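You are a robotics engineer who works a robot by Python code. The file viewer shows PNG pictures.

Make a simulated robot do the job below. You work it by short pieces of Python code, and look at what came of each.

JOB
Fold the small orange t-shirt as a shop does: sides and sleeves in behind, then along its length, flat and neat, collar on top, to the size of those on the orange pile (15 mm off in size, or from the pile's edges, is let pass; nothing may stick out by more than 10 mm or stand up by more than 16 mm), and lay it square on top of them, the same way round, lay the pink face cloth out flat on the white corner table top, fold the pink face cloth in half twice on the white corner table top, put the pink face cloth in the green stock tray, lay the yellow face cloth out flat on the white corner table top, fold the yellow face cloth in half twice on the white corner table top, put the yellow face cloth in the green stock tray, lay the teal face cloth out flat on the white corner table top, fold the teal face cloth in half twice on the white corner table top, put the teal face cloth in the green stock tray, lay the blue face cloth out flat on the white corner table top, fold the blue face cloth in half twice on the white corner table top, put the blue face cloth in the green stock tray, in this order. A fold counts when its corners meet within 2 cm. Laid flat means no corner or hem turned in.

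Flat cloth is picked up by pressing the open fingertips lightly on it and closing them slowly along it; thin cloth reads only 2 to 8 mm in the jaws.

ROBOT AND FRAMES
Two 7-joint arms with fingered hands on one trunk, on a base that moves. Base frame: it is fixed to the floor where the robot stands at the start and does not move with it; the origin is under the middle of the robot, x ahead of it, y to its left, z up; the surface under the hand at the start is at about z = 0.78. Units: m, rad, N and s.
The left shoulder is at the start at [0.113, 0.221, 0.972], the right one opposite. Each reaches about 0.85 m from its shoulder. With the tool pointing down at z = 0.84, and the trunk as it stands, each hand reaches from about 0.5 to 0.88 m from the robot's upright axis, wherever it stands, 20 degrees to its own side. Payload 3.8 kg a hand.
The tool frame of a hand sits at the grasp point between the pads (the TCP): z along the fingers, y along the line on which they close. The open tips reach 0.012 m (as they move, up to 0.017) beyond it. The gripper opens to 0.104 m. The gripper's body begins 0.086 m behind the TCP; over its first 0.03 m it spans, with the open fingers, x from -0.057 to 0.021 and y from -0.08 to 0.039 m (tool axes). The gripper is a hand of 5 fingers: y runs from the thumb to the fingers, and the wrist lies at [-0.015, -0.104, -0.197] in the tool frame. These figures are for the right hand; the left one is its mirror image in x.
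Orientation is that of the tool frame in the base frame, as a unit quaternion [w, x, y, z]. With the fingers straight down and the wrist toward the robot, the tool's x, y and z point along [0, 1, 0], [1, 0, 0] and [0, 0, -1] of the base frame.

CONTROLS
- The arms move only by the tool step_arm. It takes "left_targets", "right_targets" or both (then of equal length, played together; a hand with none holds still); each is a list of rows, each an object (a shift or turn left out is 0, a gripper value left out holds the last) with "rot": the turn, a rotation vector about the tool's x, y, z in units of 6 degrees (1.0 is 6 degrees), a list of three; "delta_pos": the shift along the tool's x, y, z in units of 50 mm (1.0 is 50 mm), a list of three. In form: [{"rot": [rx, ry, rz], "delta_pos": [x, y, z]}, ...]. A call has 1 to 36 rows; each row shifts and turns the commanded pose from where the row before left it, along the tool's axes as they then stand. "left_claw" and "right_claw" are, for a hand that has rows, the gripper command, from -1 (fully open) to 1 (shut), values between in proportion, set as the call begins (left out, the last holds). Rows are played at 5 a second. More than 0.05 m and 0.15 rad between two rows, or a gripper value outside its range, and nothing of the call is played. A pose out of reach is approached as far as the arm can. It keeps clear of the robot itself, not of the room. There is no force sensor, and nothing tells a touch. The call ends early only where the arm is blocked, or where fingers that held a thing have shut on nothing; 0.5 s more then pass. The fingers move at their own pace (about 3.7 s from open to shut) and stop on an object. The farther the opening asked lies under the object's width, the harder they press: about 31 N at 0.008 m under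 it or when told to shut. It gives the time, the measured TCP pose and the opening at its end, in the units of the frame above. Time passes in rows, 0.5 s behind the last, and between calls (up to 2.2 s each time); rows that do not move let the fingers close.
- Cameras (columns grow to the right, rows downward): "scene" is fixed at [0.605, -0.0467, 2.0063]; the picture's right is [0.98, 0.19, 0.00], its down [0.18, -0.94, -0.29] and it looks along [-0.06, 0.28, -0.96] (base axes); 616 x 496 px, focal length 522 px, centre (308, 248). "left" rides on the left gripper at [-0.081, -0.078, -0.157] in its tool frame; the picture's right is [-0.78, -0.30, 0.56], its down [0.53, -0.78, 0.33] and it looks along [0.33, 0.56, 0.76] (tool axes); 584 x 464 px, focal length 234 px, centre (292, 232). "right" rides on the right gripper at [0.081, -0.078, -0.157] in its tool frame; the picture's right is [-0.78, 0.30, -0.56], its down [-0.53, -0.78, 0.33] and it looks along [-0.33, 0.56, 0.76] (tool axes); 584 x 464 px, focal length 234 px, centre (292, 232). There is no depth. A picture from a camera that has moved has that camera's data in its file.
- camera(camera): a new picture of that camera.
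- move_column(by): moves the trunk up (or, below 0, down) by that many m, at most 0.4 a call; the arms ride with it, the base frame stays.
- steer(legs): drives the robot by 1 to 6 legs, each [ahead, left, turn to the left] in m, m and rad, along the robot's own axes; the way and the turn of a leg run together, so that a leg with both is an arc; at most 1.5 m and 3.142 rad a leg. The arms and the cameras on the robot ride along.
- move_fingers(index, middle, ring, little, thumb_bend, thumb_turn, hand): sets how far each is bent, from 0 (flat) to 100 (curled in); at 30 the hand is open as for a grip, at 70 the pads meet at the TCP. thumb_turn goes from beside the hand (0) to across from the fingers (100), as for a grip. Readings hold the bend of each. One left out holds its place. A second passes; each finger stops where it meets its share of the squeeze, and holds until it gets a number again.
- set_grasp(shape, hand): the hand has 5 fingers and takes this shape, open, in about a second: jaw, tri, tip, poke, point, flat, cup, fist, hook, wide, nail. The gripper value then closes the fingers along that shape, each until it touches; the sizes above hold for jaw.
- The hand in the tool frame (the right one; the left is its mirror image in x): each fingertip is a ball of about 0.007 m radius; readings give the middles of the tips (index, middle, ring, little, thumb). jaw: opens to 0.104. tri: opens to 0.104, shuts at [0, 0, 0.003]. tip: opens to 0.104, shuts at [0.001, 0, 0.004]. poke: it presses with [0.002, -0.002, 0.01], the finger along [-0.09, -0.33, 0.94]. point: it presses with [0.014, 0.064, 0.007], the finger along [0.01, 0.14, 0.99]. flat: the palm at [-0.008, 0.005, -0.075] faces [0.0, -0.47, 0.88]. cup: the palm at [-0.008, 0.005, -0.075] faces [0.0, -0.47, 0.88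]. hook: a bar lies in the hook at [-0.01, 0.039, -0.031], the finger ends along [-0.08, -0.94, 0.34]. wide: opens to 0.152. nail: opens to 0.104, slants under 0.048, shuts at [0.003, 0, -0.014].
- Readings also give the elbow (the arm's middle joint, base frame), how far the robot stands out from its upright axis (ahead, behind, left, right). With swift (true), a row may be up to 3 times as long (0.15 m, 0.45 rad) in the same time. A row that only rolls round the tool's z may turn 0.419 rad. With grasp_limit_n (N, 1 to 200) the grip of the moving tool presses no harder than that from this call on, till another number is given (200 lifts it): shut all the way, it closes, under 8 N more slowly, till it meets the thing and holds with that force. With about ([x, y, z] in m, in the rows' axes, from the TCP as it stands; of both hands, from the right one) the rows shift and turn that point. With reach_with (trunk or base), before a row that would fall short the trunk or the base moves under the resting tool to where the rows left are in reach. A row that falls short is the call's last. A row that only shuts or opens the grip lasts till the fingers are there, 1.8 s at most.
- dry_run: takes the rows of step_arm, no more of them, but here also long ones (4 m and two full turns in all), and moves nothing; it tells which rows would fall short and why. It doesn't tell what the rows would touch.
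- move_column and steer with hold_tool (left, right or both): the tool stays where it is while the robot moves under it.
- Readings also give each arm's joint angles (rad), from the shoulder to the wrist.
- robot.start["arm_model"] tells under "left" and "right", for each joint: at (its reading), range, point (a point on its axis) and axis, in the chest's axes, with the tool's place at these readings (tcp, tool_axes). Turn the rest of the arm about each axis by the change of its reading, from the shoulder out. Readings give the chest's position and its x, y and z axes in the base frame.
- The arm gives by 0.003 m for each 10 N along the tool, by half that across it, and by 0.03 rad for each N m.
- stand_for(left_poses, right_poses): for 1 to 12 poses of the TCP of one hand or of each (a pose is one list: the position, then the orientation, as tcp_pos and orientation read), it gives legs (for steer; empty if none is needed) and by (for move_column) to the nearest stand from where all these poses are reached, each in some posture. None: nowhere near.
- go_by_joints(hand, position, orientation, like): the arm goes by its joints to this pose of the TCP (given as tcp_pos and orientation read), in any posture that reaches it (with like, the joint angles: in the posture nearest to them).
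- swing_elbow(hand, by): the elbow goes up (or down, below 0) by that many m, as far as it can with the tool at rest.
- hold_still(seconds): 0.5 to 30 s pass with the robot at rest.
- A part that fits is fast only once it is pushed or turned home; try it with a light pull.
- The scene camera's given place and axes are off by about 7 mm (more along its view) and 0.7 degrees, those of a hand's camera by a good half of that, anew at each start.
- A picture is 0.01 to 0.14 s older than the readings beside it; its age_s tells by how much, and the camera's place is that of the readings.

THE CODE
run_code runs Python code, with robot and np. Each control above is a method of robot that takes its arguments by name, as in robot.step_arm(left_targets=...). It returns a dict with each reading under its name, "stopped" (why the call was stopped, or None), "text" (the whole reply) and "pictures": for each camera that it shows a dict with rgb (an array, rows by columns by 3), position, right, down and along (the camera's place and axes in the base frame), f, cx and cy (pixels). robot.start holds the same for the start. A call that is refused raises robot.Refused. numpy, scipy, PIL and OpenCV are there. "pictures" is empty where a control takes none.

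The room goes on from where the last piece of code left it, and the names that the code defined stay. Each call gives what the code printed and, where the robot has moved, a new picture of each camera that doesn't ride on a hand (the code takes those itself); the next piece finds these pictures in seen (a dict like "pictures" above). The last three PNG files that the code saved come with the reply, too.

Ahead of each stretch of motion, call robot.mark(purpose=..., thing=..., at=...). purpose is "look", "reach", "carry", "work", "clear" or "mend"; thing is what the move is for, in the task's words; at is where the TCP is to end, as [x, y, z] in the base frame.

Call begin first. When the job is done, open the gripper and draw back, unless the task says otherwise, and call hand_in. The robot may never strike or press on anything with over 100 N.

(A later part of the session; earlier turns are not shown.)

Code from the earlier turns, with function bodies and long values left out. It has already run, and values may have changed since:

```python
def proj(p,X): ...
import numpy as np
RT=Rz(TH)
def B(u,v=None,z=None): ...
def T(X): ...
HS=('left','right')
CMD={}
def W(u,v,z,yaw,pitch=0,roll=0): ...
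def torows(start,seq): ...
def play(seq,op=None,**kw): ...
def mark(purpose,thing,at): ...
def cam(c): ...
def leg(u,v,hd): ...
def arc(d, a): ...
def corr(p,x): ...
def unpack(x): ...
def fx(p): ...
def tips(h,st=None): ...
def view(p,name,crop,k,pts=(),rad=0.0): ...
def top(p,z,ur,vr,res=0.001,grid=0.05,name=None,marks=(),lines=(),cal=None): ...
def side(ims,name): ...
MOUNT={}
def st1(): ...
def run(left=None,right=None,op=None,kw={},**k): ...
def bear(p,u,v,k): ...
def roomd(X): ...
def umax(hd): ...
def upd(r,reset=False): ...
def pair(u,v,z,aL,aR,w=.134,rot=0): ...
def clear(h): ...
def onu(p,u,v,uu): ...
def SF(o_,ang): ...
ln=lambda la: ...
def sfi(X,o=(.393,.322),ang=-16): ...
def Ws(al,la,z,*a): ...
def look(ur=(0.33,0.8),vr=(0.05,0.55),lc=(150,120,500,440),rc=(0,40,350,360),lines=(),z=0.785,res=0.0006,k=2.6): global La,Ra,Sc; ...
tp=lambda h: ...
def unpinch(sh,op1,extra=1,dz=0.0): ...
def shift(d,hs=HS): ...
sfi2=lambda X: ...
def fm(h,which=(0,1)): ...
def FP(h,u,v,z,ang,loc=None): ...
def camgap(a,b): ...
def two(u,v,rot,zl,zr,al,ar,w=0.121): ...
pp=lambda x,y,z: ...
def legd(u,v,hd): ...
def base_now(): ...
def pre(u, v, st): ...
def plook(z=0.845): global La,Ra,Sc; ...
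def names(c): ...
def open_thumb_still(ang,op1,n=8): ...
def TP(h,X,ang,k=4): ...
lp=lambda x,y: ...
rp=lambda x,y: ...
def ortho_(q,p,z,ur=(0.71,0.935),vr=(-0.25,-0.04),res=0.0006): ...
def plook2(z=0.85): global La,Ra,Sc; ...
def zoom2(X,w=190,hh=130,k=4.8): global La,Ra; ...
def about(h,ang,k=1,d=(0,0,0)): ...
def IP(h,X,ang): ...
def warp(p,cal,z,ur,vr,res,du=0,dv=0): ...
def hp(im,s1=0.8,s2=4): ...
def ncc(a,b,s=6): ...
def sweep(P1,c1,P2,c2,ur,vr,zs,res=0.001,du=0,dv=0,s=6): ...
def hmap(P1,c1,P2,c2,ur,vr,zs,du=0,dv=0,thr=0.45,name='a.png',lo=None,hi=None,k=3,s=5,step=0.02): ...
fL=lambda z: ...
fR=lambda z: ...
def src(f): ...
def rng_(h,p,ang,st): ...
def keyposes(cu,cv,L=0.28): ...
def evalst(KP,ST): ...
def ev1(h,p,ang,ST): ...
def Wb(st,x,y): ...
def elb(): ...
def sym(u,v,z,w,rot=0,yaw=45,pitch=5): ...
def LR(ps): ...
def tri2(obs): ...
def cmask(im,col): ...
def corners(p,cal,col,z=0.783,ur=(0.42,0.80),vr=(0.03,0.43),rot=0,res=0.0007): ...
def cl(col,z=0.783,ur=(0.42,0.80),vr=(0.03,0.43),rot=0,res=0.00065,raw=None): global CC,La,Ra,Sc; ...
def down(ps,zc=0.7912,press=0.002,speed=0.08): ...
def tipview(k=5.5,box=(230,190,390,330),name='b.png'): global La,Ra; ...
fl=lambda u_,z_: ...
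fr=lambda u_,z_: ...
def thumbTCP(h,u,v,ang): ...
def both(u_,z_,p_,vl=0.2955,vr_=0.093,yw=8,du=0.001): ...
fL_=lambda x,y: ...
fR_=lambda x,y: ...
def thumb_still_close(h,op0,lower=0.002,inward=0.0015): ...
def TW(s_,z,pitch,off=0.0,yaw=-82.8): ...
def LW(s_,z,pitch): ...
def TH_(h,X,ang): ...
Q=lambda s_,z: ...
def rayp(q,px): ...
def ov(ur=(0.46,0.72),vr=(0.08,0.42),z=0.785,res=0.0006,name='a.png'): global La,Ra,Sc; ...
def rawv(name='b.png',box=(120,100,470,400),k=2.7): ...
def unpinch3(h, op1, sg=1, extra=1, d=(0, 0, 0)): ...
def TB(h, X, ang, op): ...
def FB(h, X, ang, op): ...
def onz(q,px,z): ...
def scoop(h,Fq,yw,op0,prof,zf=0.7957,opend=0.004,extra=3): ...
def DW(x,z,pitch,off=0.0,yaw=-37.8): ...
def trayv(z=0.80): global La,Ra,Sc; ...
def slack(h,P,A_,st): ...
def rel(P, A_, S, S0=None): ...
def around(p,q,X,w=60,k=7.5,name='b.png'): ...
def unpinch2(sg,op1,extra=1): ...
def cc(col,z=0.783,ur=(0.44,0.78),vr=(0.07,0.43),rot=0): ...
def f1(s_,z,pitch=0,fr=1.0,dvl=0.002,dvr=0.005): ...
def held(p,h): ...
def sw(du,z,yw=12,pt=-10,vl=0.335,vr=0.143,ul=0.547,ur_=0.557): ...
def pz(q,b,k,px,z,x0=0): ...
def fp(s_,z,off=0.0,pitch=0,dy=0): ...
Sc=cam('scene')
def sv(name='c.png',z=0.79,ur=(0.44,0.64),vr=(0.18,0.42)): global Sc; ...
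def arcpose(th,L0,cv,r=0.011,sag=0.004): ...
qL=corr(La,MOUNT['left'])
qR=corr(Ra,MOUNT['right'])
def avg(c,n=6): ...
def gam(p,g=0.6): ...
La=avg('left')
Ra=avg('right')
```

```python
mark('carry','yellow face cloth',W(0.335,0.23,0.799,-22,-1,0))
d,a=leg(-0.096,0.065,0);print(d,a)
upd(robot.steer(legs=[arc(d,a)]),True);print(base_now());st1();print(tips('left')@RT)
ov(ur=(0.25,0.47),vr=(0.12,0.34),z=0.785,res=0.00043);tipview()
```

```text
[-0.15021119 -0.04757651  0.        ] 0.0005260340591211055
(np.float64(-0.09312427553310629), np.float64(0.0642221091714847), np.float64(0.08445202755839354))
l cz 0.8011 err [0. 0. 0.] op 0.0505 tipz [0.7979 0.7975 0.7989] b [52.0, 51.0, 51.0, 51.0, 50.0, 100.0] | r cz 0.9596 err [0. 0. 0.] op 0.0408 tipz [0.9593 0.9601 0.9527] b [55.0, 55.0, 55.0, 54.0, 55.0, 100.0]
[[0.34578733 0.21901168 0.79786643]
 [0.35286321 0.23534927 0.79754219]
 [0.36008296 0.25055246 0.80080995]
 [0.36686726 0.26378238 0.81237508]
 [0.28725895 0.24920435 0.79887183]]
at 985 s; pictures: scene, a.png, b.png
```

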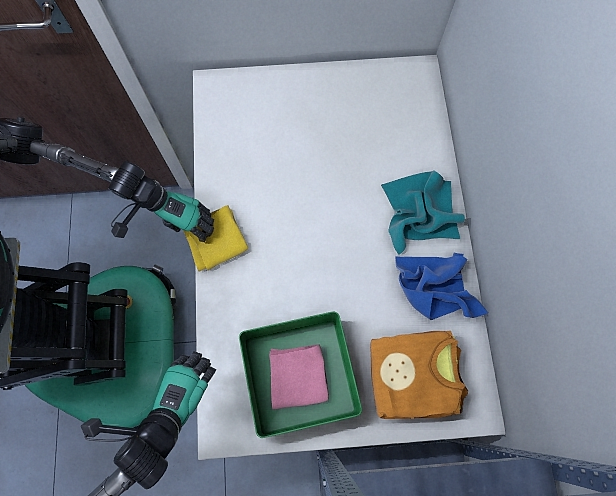

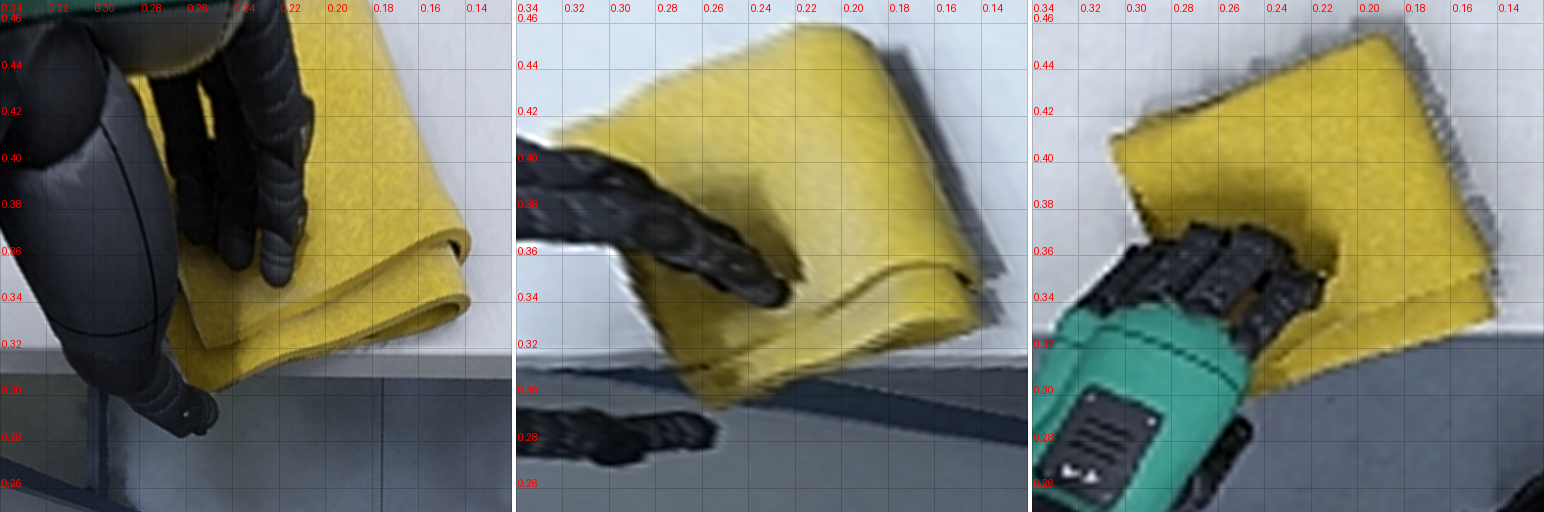

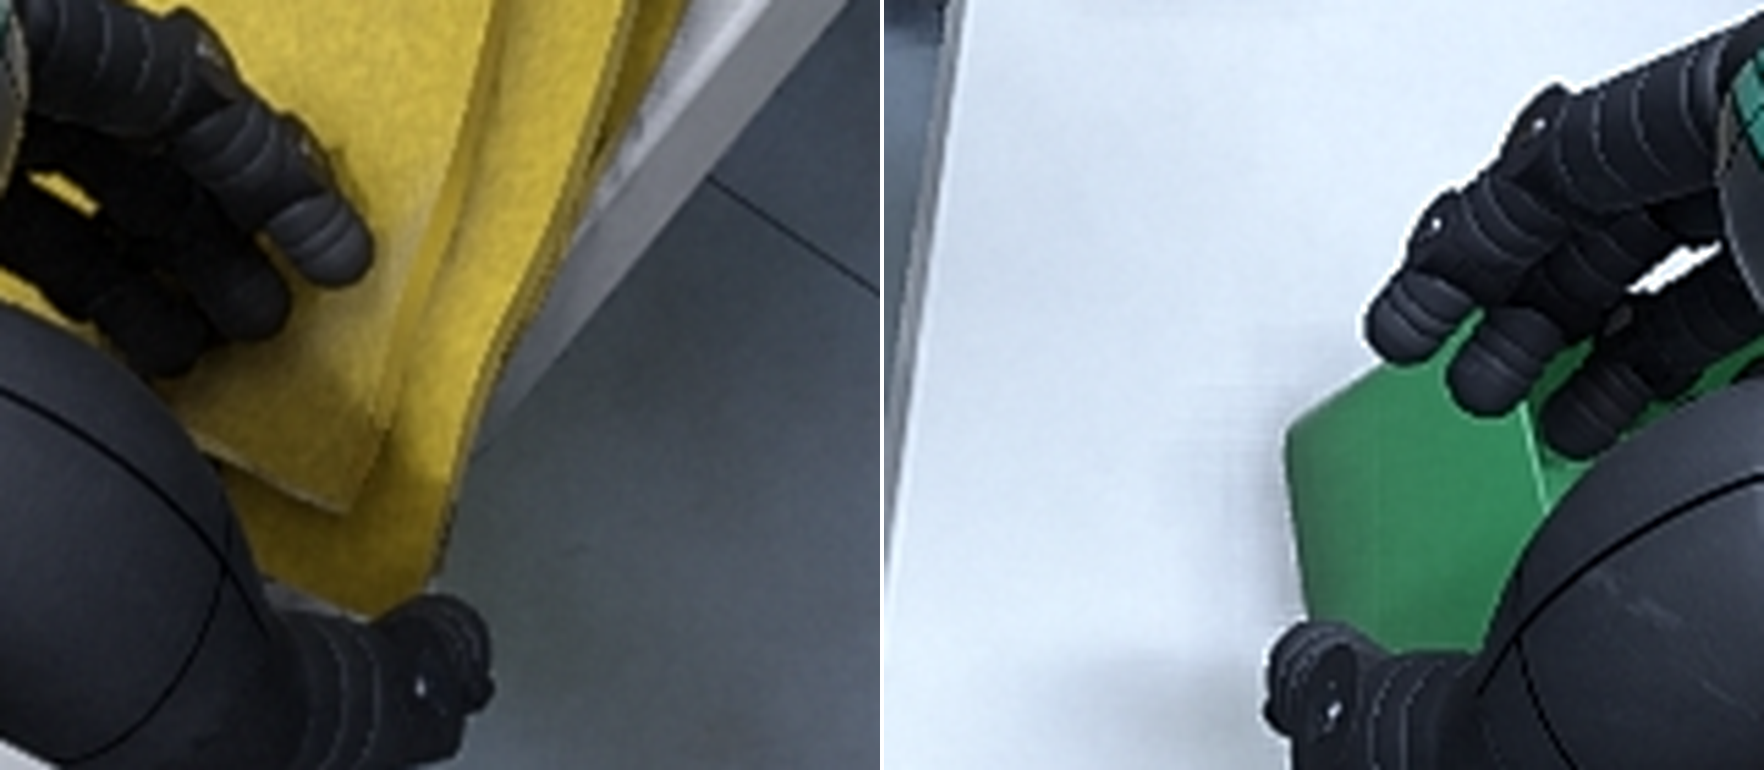

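```python
ERR={h:np.zeros(3) for h in HS}
tp=tips('left')@RT;Fa=(tp[0]+tp[1])/2;print(Fa)
Fq=np.array([0.336,0.2315]);yw=-23
mark('reach','yellow face cloth',FB('left',(Fq[0],Fq[1],0.7957),(yw,24,0),0.06))
rows=[]
for i in range(10):
    t=min(1,(i+1)/5);t2=np.clip((i+1-1.5)/8.5,0,1);t2=t2*t2*(3-2*t2);op=min(0.06,0.0505+0.0056*(i+1))
    X=Fa[:2]+(Fq-Fa[:2])*t
    rows.append(FB('left',(X[0],X[1],0.7957),(-22+(yw+22)*t,-1+25*t2,0),op))
play({'left':rows},{'left':0.06});st1();print(tips('left')@RT)
La=avg('left',3);Ra=avg('right',3)
print(proj(corr(Ra,MOUNT['right']),B(np.array([0.31,0.24,0.785]))))
side([view(gam(La,0.8),'b.png',(230,190,390,330),5.5),view(gam(Ra,0.8),'b.png',(185,100,295,196),8)],'b.png')
```

```text
[0.34932527 0.22718047 0.79770431]
l cz 0.7846 err [-0.1  0.1  0.1] op 0.0592 tipz [0.7959 0.7964 0.7665] b [48.0, 47.0, 47.0, 47.0, 47.0, 100.0] | r cz 0.9596 err [0.2 0.4 0. ] op 0.0408 tipz [0.9593 0.9601 0.9527] b [55.0, 55.0, 55.0, 54.0, 55.0, 100.0]
[[0.33093915 0.22502918 0.79592429]
 [0.33845282 0.23987315 0.79637294]
 [0.34425817 0.25425639 0.79970765]
 [0.34656331 0.27047639 0.8109205 ]
 [0.27058292 0.25718079 0.76650183]]
[213.53188954 129.81987801]
at 988 s; pictures: scene, b.png
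```

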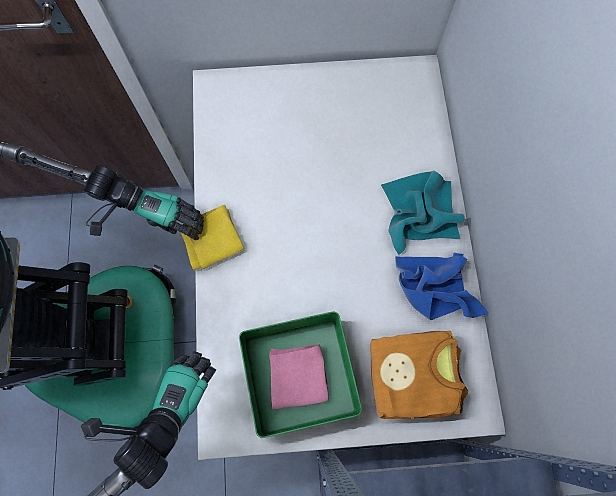

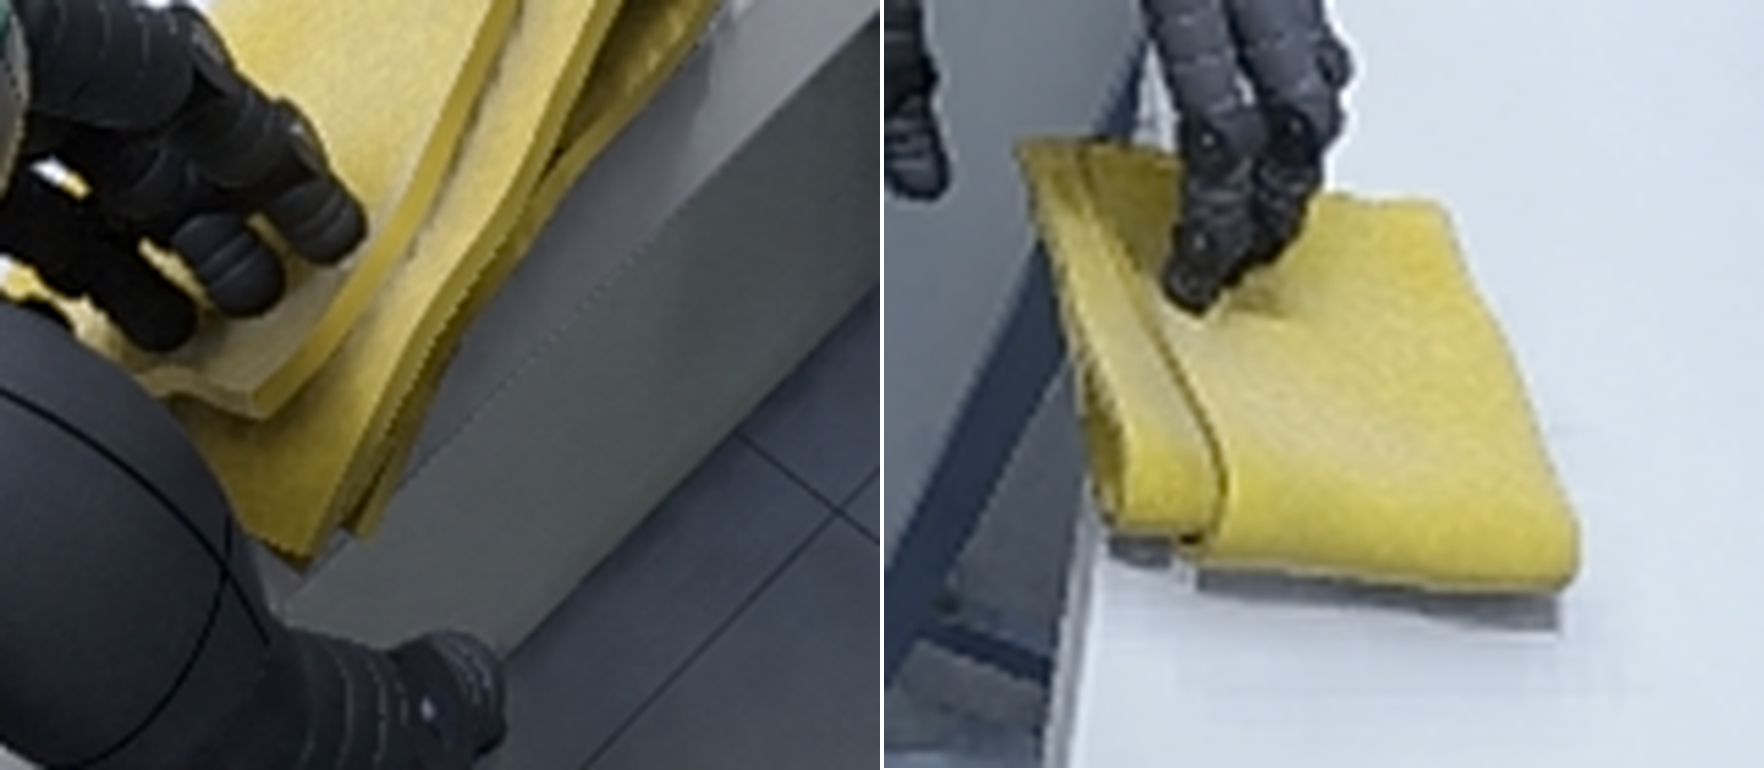

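```python
qL=corr(La,MOUNT['left']);qR=corr(Ra,MOUNT['right'])
print('L4',tri2([(qL,277.3,263.6),(qR,209.8,118.8)]));print('L3',tri2([(qL,285.5,291.8),(qR,201.6,118.5)]))
for z in (0.775,0.78,0.785,0.79,0.795):
    print(z,onz(qL,(277.3,263.6),z).round(4),onz(qL,(285.5,291.8),z).round(4),onz(qL,(296.4,288.2),z).round(4))
La=avg('left',8);Ra=avg('right',8)
side([view(gam(La,0.55),'b.png',(255,245,325,315),12),view(gam(Ra,0.6),'b.png',(190,105,240,155),17)],'b.png')
```

```text
L4 [0.29693107 0.24737641 0.80054039]
L3 [0.28508743 0.25770587 0.78511086]
0.775 [0.3417 0.2547 0.775 ] [0.3007 0.262  0.775 ] [0.2937 0.2526 0.775 ]
0.78 [0.3334 0.2534 0.78  ] [0.2941 0.2604 0.78  ] [0.2874 0.2515 0.78  ]
0.785 [0.3251 0.2522 0.785 ] [0.2875 0.2589 0.785 ] [0.2811 0.2503 0.785 ]
0.79 [0.3168 0.2509 0.79  ] [0.2809 0.2573 0.79  ] [0.2748 0.2492 0.79  ]
0.795 [0.3084 0.2497 0.795 ] [0.2743 0.2557 0.795 ] [0.2685 0.248  0.795 ]
at 988 s; pictures: b.png
```

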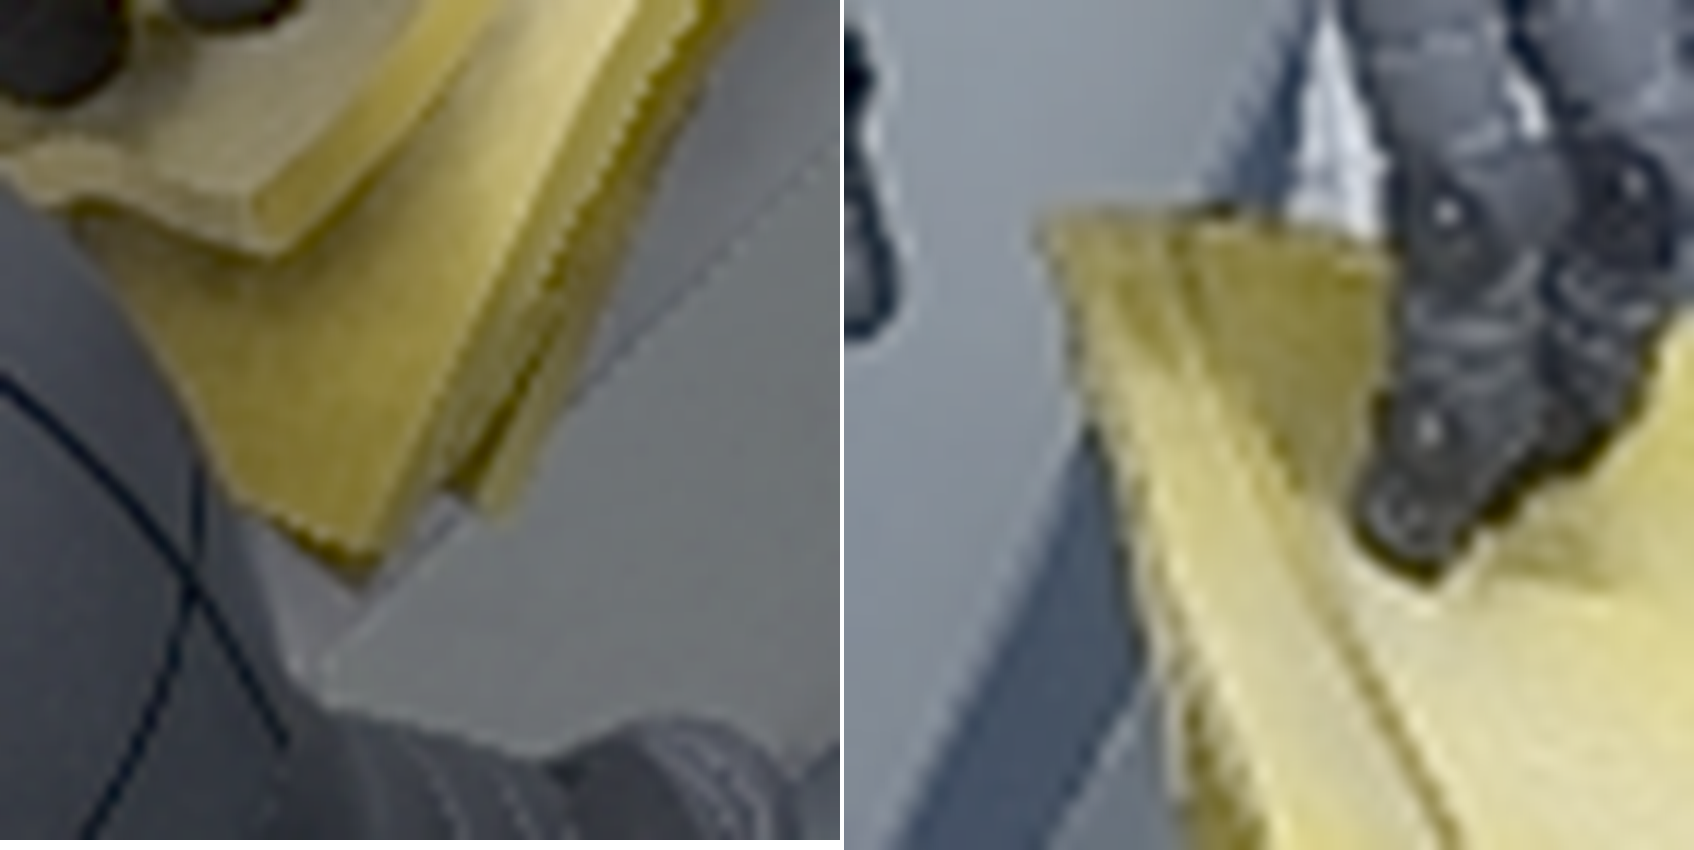

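```python
PROF2=[(0.075,24),(0.067,29),(0.060,33.5),(0.0533,36.5),(0.046,32),(0.038,21.5),(0.030,14),(0.022,10),(0.015,8)]
rr=[FB('left',(Fq[0],Fq[1],0.7957),(yw,p_,0),s_-0.015) for s_,p_ in PROF2[:-1]]
print(robot.dry_run(left_targets=torows(CMD['left'],rr))['text'][:200])
```

```text
every row is in reach
left fingertips at the last pose, as now bent (base frame): [[0.285, 0.301, 0.8], [0.288, 0.318, 0.8], [0.29, 0.334, 0.805], [0.291, 0.35, 0.817], [0.213, 0.317, 0.788]]
at 988 s; pictures: scene
```

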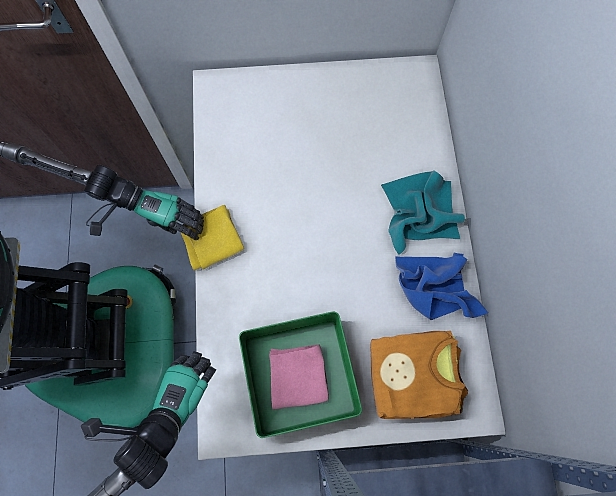

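```python
mark('reach','yellow face cloth',FB('left',(Fq[0],Fq[1],0.7957),(yw,8,0),0.004))
scoop('left',Fq,yw,0.06,PROF2);st1();print(tips('left')@RT)
La=avg('left',3);Ra=avg('right',3)
side([view(gam(La,0.7),'b.png',(230,180,370,310),6.3),view(gam(Ra,0.8),'b.png',(185,100,295,196),8)],'b.png')
```

```text
l cz 0.7986 err [0.1 0.9 1.2] op 0.0 tipz [0.7954 0.7947 0.794 ] b [68.0, 70.0, 72.0, 72.0, 67.0, 100.0] | r cz 0.9596 err [ 0.3  0.2 -0.1] op 0.0408 tipz [0.9592 0.96   0.9526] b [55.0, 55.0, 55.0, 54.0, 55.0, 100.0]
[[0.32888352 0.22570459 0.79540737]
 [0.3353789  0.2420693  0.79469589]
 [0.33677346 0.25882775 0.80007266]
 [0.34151406 0.27501374 0.81308921]
 [0.31301488 0.23859506 0.79402466]]
at 991 s; pictures: scene, b.png
```

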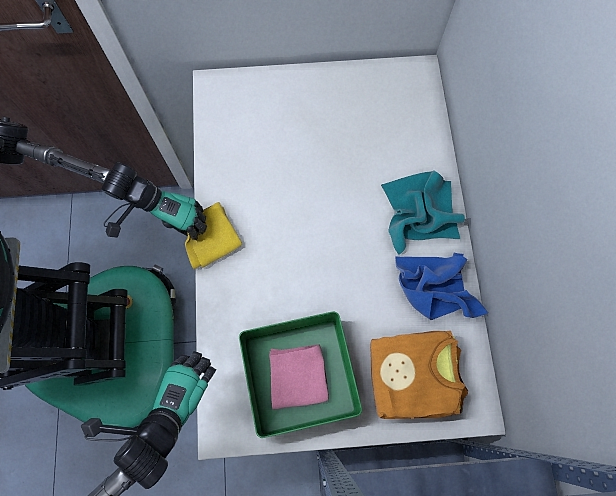

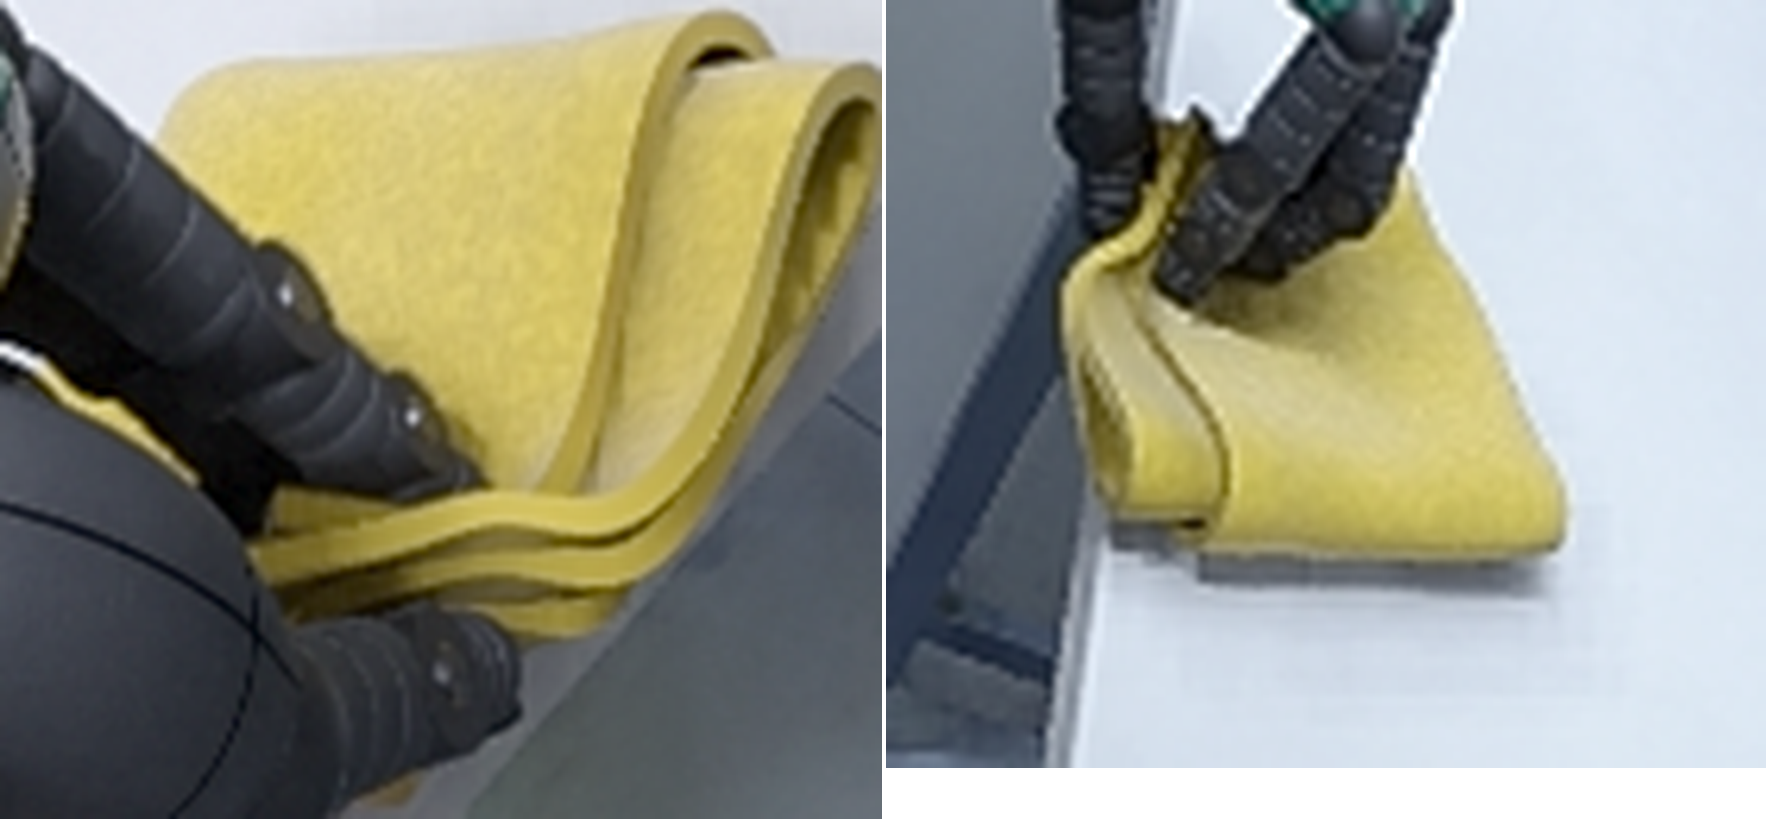

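```python
p0=T(CMD['left'][0]);dg=np.array([np.cos(np.radians(yw)),np.sin(np.radians(yw))])
way=[W(p0[0]+dg[0]*a_,p0[1]+dg[1]*a_,z_,yw,8,0) for a_,z_ in [(0.006,0.825),(0.03,0.865),(0.07,0.905),(0.10,0.935)]]
mark('carry','yellow face cloth',way[-1])
run(left=way,speed=0.08);st1()
La=avg('left',2);Ra=avg('right',2)
side([view(gam(La,0.7),'b.png',(200,150,420,350),4),view(gam(Ra,0.8),'b.png',(150,10,370,210),4)],'b.png')
```

```text
l cz 0.9350 err [ 1.  -0.1 -0.3] op 0.0 tipz [0.9302 0.9318 0.9291] b [67.0, 70.0, 72.0, 72.0, 66.0, 100.0] | r cz 0.9596 err [ 0.5  0.3 -0.1] op 0.0408 tipz [0.9591 0.9599 0.9526] b [55.0, 55.0, 55.0, 54.0, 55.0, 100.0]
at 994 s; pictures: scene, b.png
```

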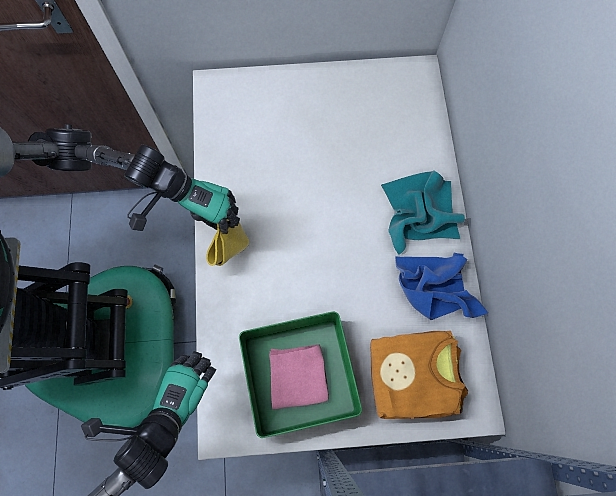

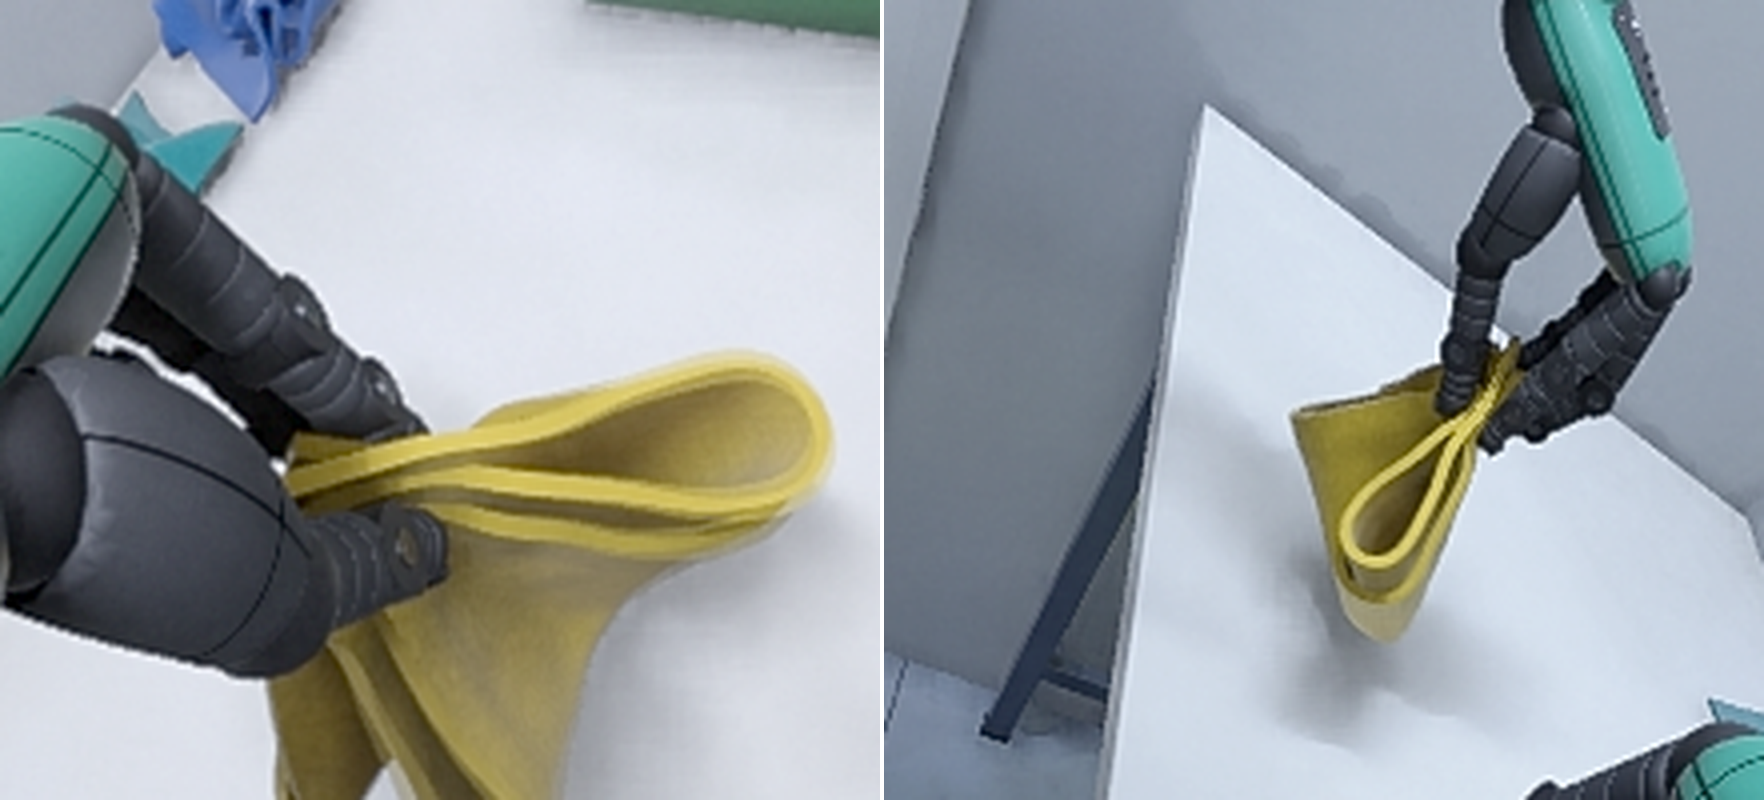

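```python
Sg=(0.045,0.0,-5)
tg=DW(0.01,1.047,13,0.05);print(T(tg[0]))
mark('carry','yellow face cloth',tg)
run(left=[W(0.435,0.17,0.99,-30,9,0),W(0.427,0.09,1.045,-33,12,0)],right=[W(0.337,-0.19,0.99,58,9,0),W(0.327,-0.28,1.01,45,10,0)],speed=0.12)
d,a=leg(*Sg);print(d,a)
upd(robot.steer(legs=[arc(d,a)]),True);print(base_now());st1();print(T(CMD['left'][0]),T(CMD['right'][0]))
trayv(0.80)
```

```text
[ 0.5975469  -0.08962132  1.047     ]
[ 0.1380026  -0.06452195  0.        ] -0.0887404285405955
(np.float64(0.042881711347526524), np.float64(0.0004569812987584313), np.float64(-4.785689231053606))
l cz 1.0448 err [0. 0. 0.] op 0.0 tipz [1.0413 1.0423 1.0379] b [67.0, 70.0, 72.0, 72.0, 67.0, 100.0] | r cz 1.0088 err [0. 0. 0.] op 0.0408 tipz [1.0093 1.0101 1.001 ] b [55.0, 55.0, 55.0, 54.0, 55.0, 100.0]
[ 0.56742946 -0.01986127  1.0448    ] [ 0.43551477 -0.37990317  1.0088    ]
at 999 s; pictures: scene, b.png, a.png
```

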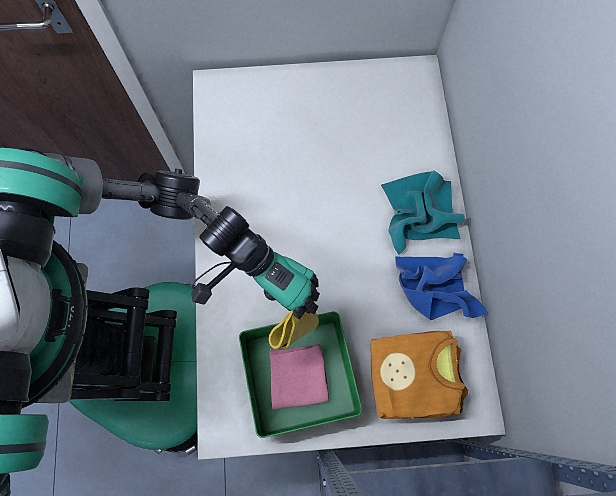

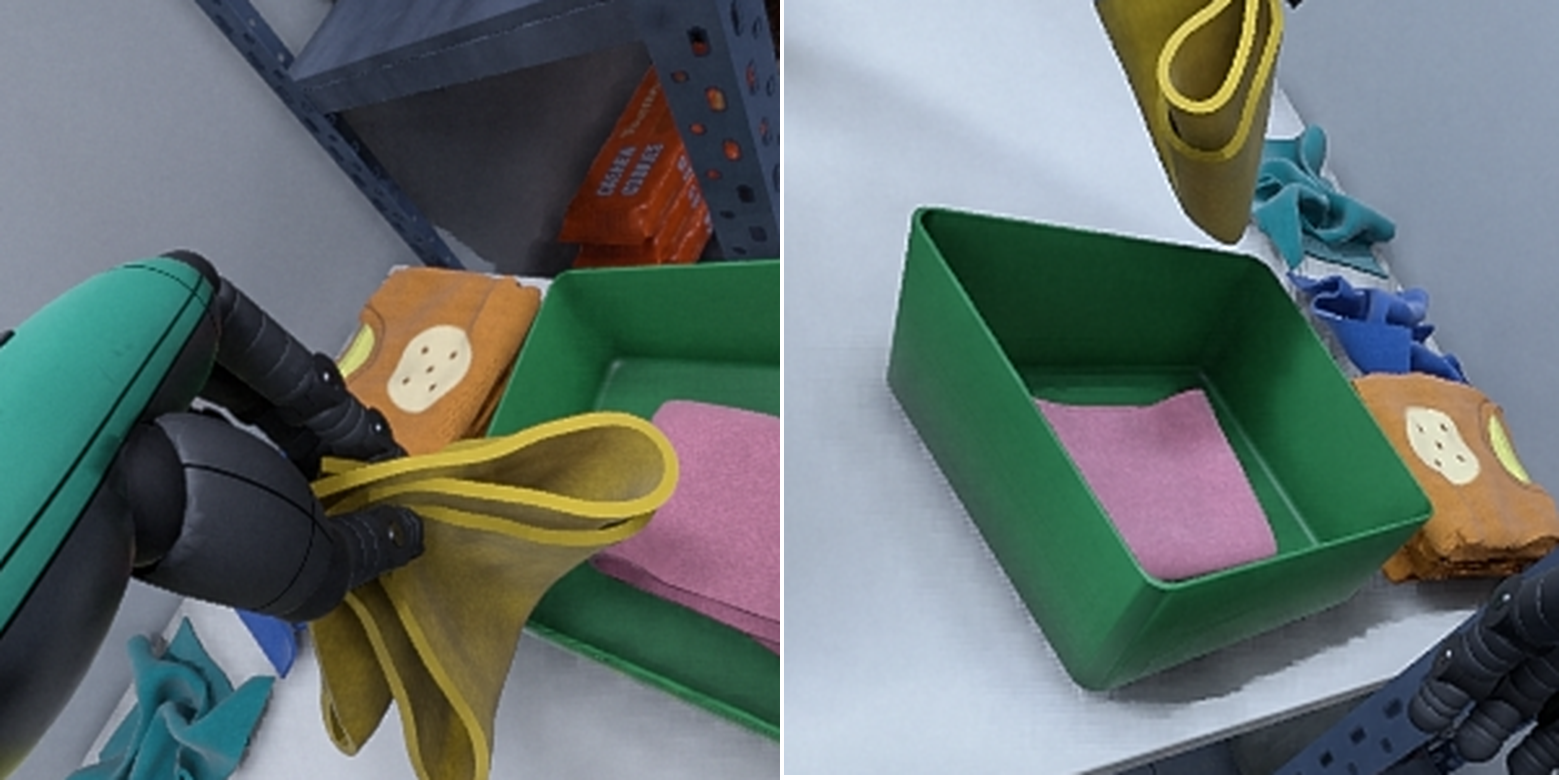

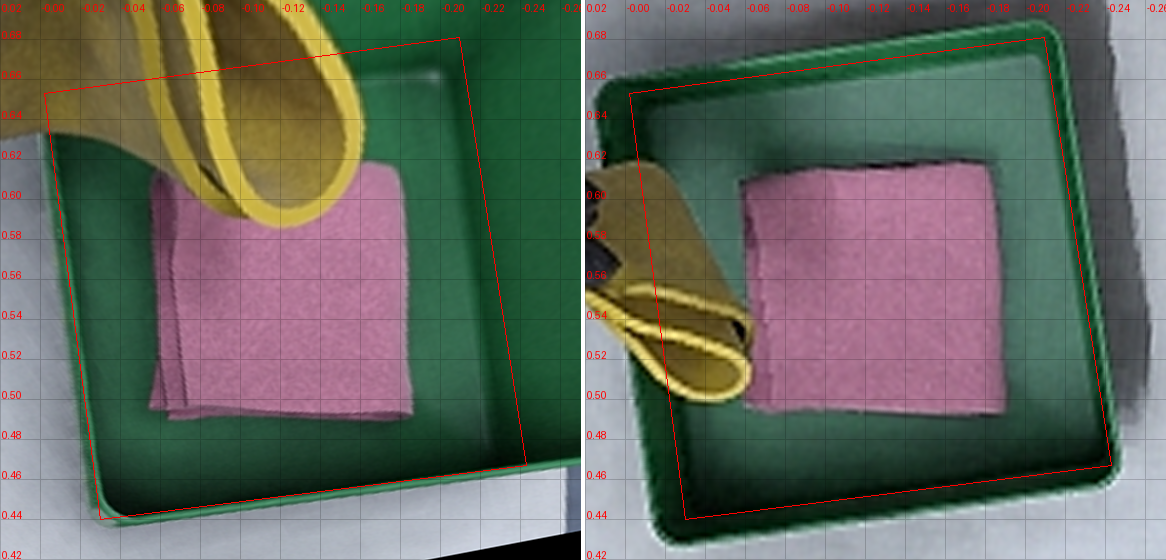

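```python
qR=corr(Ra,MOUNT['right']);qS=fx(Sc)
print('tip',tri2([(qR,226.5,98.4),(qS,317,322)]))
mark('carry','yellow face cloth',DW(-0.052,0.826,-5))
run(left=[DW(0.012,1.047,13,0.045),DW(0.042,1.035,14,0.004),DW(0.047,0.995,14,-0.003),DW(0.048,0.962,14,-0.004)],speed=0.09);st1()
trayv(0.803)
```

```text
tip [ 0.60336422 -0.02305044  0.90601604]
l cz 0.9620 err [-1.2  0.6  0.4] op 0.0 tipz [0.9592 0.9601 0.9551] b [67.0, 70.0, 72.0, 72.0, 67.0, 100.0] | r cz 1.0088 err [-1.   0.5  0.8] op 0.0408 tipz [1.0101 1.0109 1.0018] b [55.0, 55.0, 55.0, 54.0, 55.0, 100.0]
at 1003 s; pictures: scene, b.png, a.png
```

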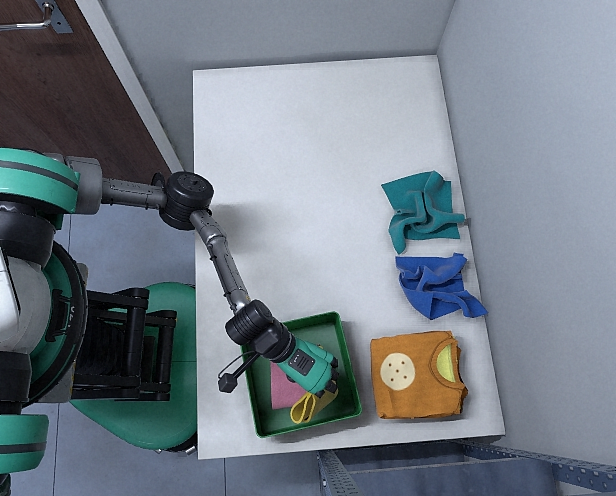

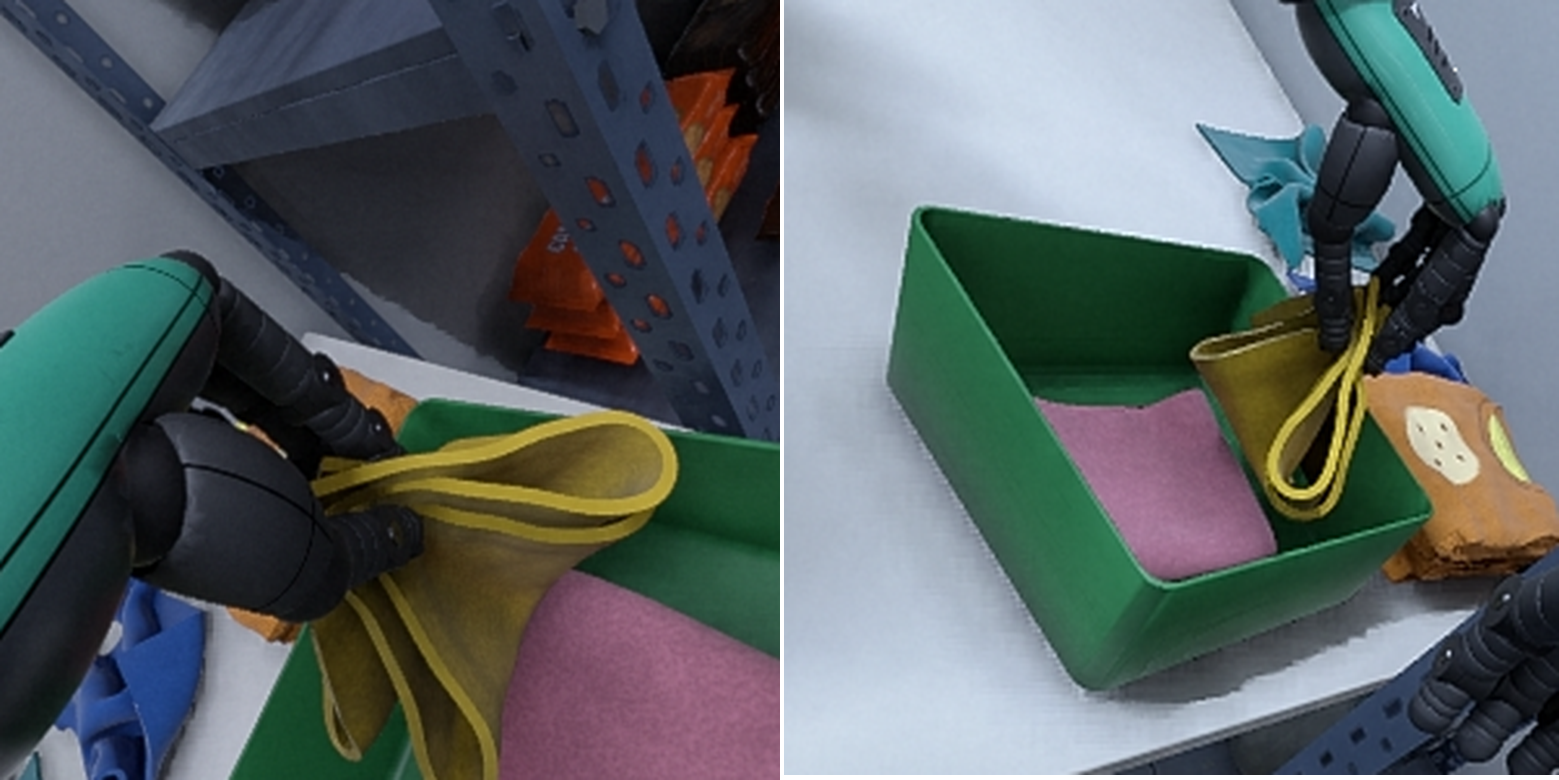

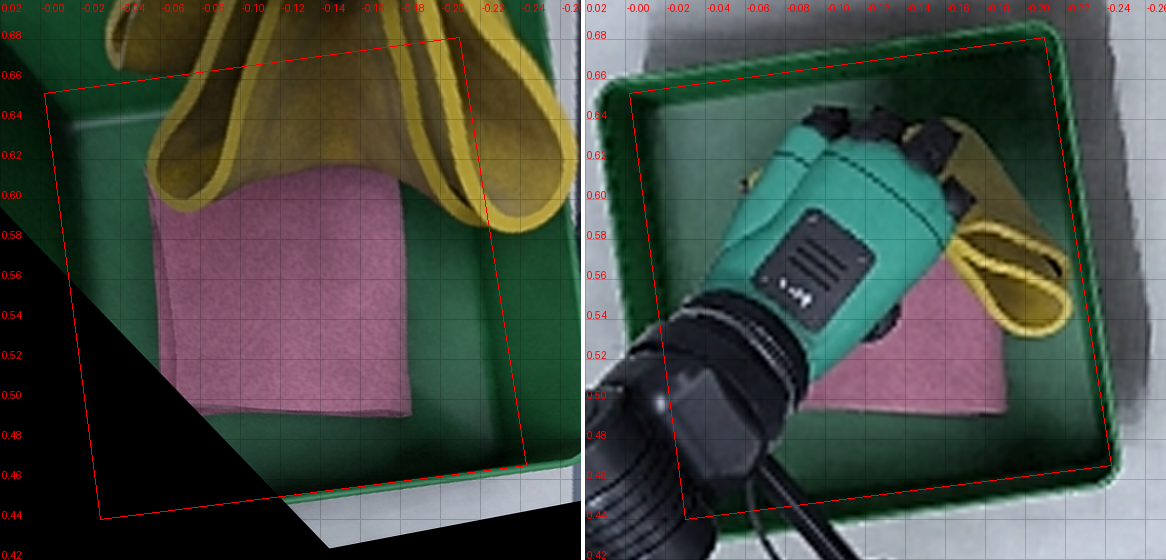

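```python
way=[DW(0.044,0.944,14,-0.013),DW(0.033,0.929,14,-0.013),DW(0.011,0.905,10,-0.010),DW(-0.013,0.879,6,-0.007),DW(-0.034,0.853,0,-0.003),DW(-0.049,0.834,-4,-0.001),DW(-0.052,0.825,-5,0)]
run(left=way,speed=0.06);st1();print(tips('left')@RT)
trayv(0.815)
```

```text
l cz 0.8250 err [-1.2  0.3  1.4] op 0.0 tipz [0.821  0.8219 0.8242] b [68.0, 71.0, 72.0, 72.0, 67.0, 100.0] | r cz 1.0088 err [-1.3  0.6  0.8] op 0.0408 tipz [1.0101 1.0109 1.0018] b [55.0, 55.0, 55.0, 54.0, 55.0, 100.0]
[[ 0.51552579 -0.09746294  0.82101292]
 [ 0.52601237 -0.08433726  0.82191188]
 [ 0.53338107 -0.06928368  0.82602674]
 [ 0.54518775 -0.05732726  0.83952252]
 [ 0.50362179 -0.08168209  0.82422536]]
at 1007 s; pictures: scene, b.png, a.png
```

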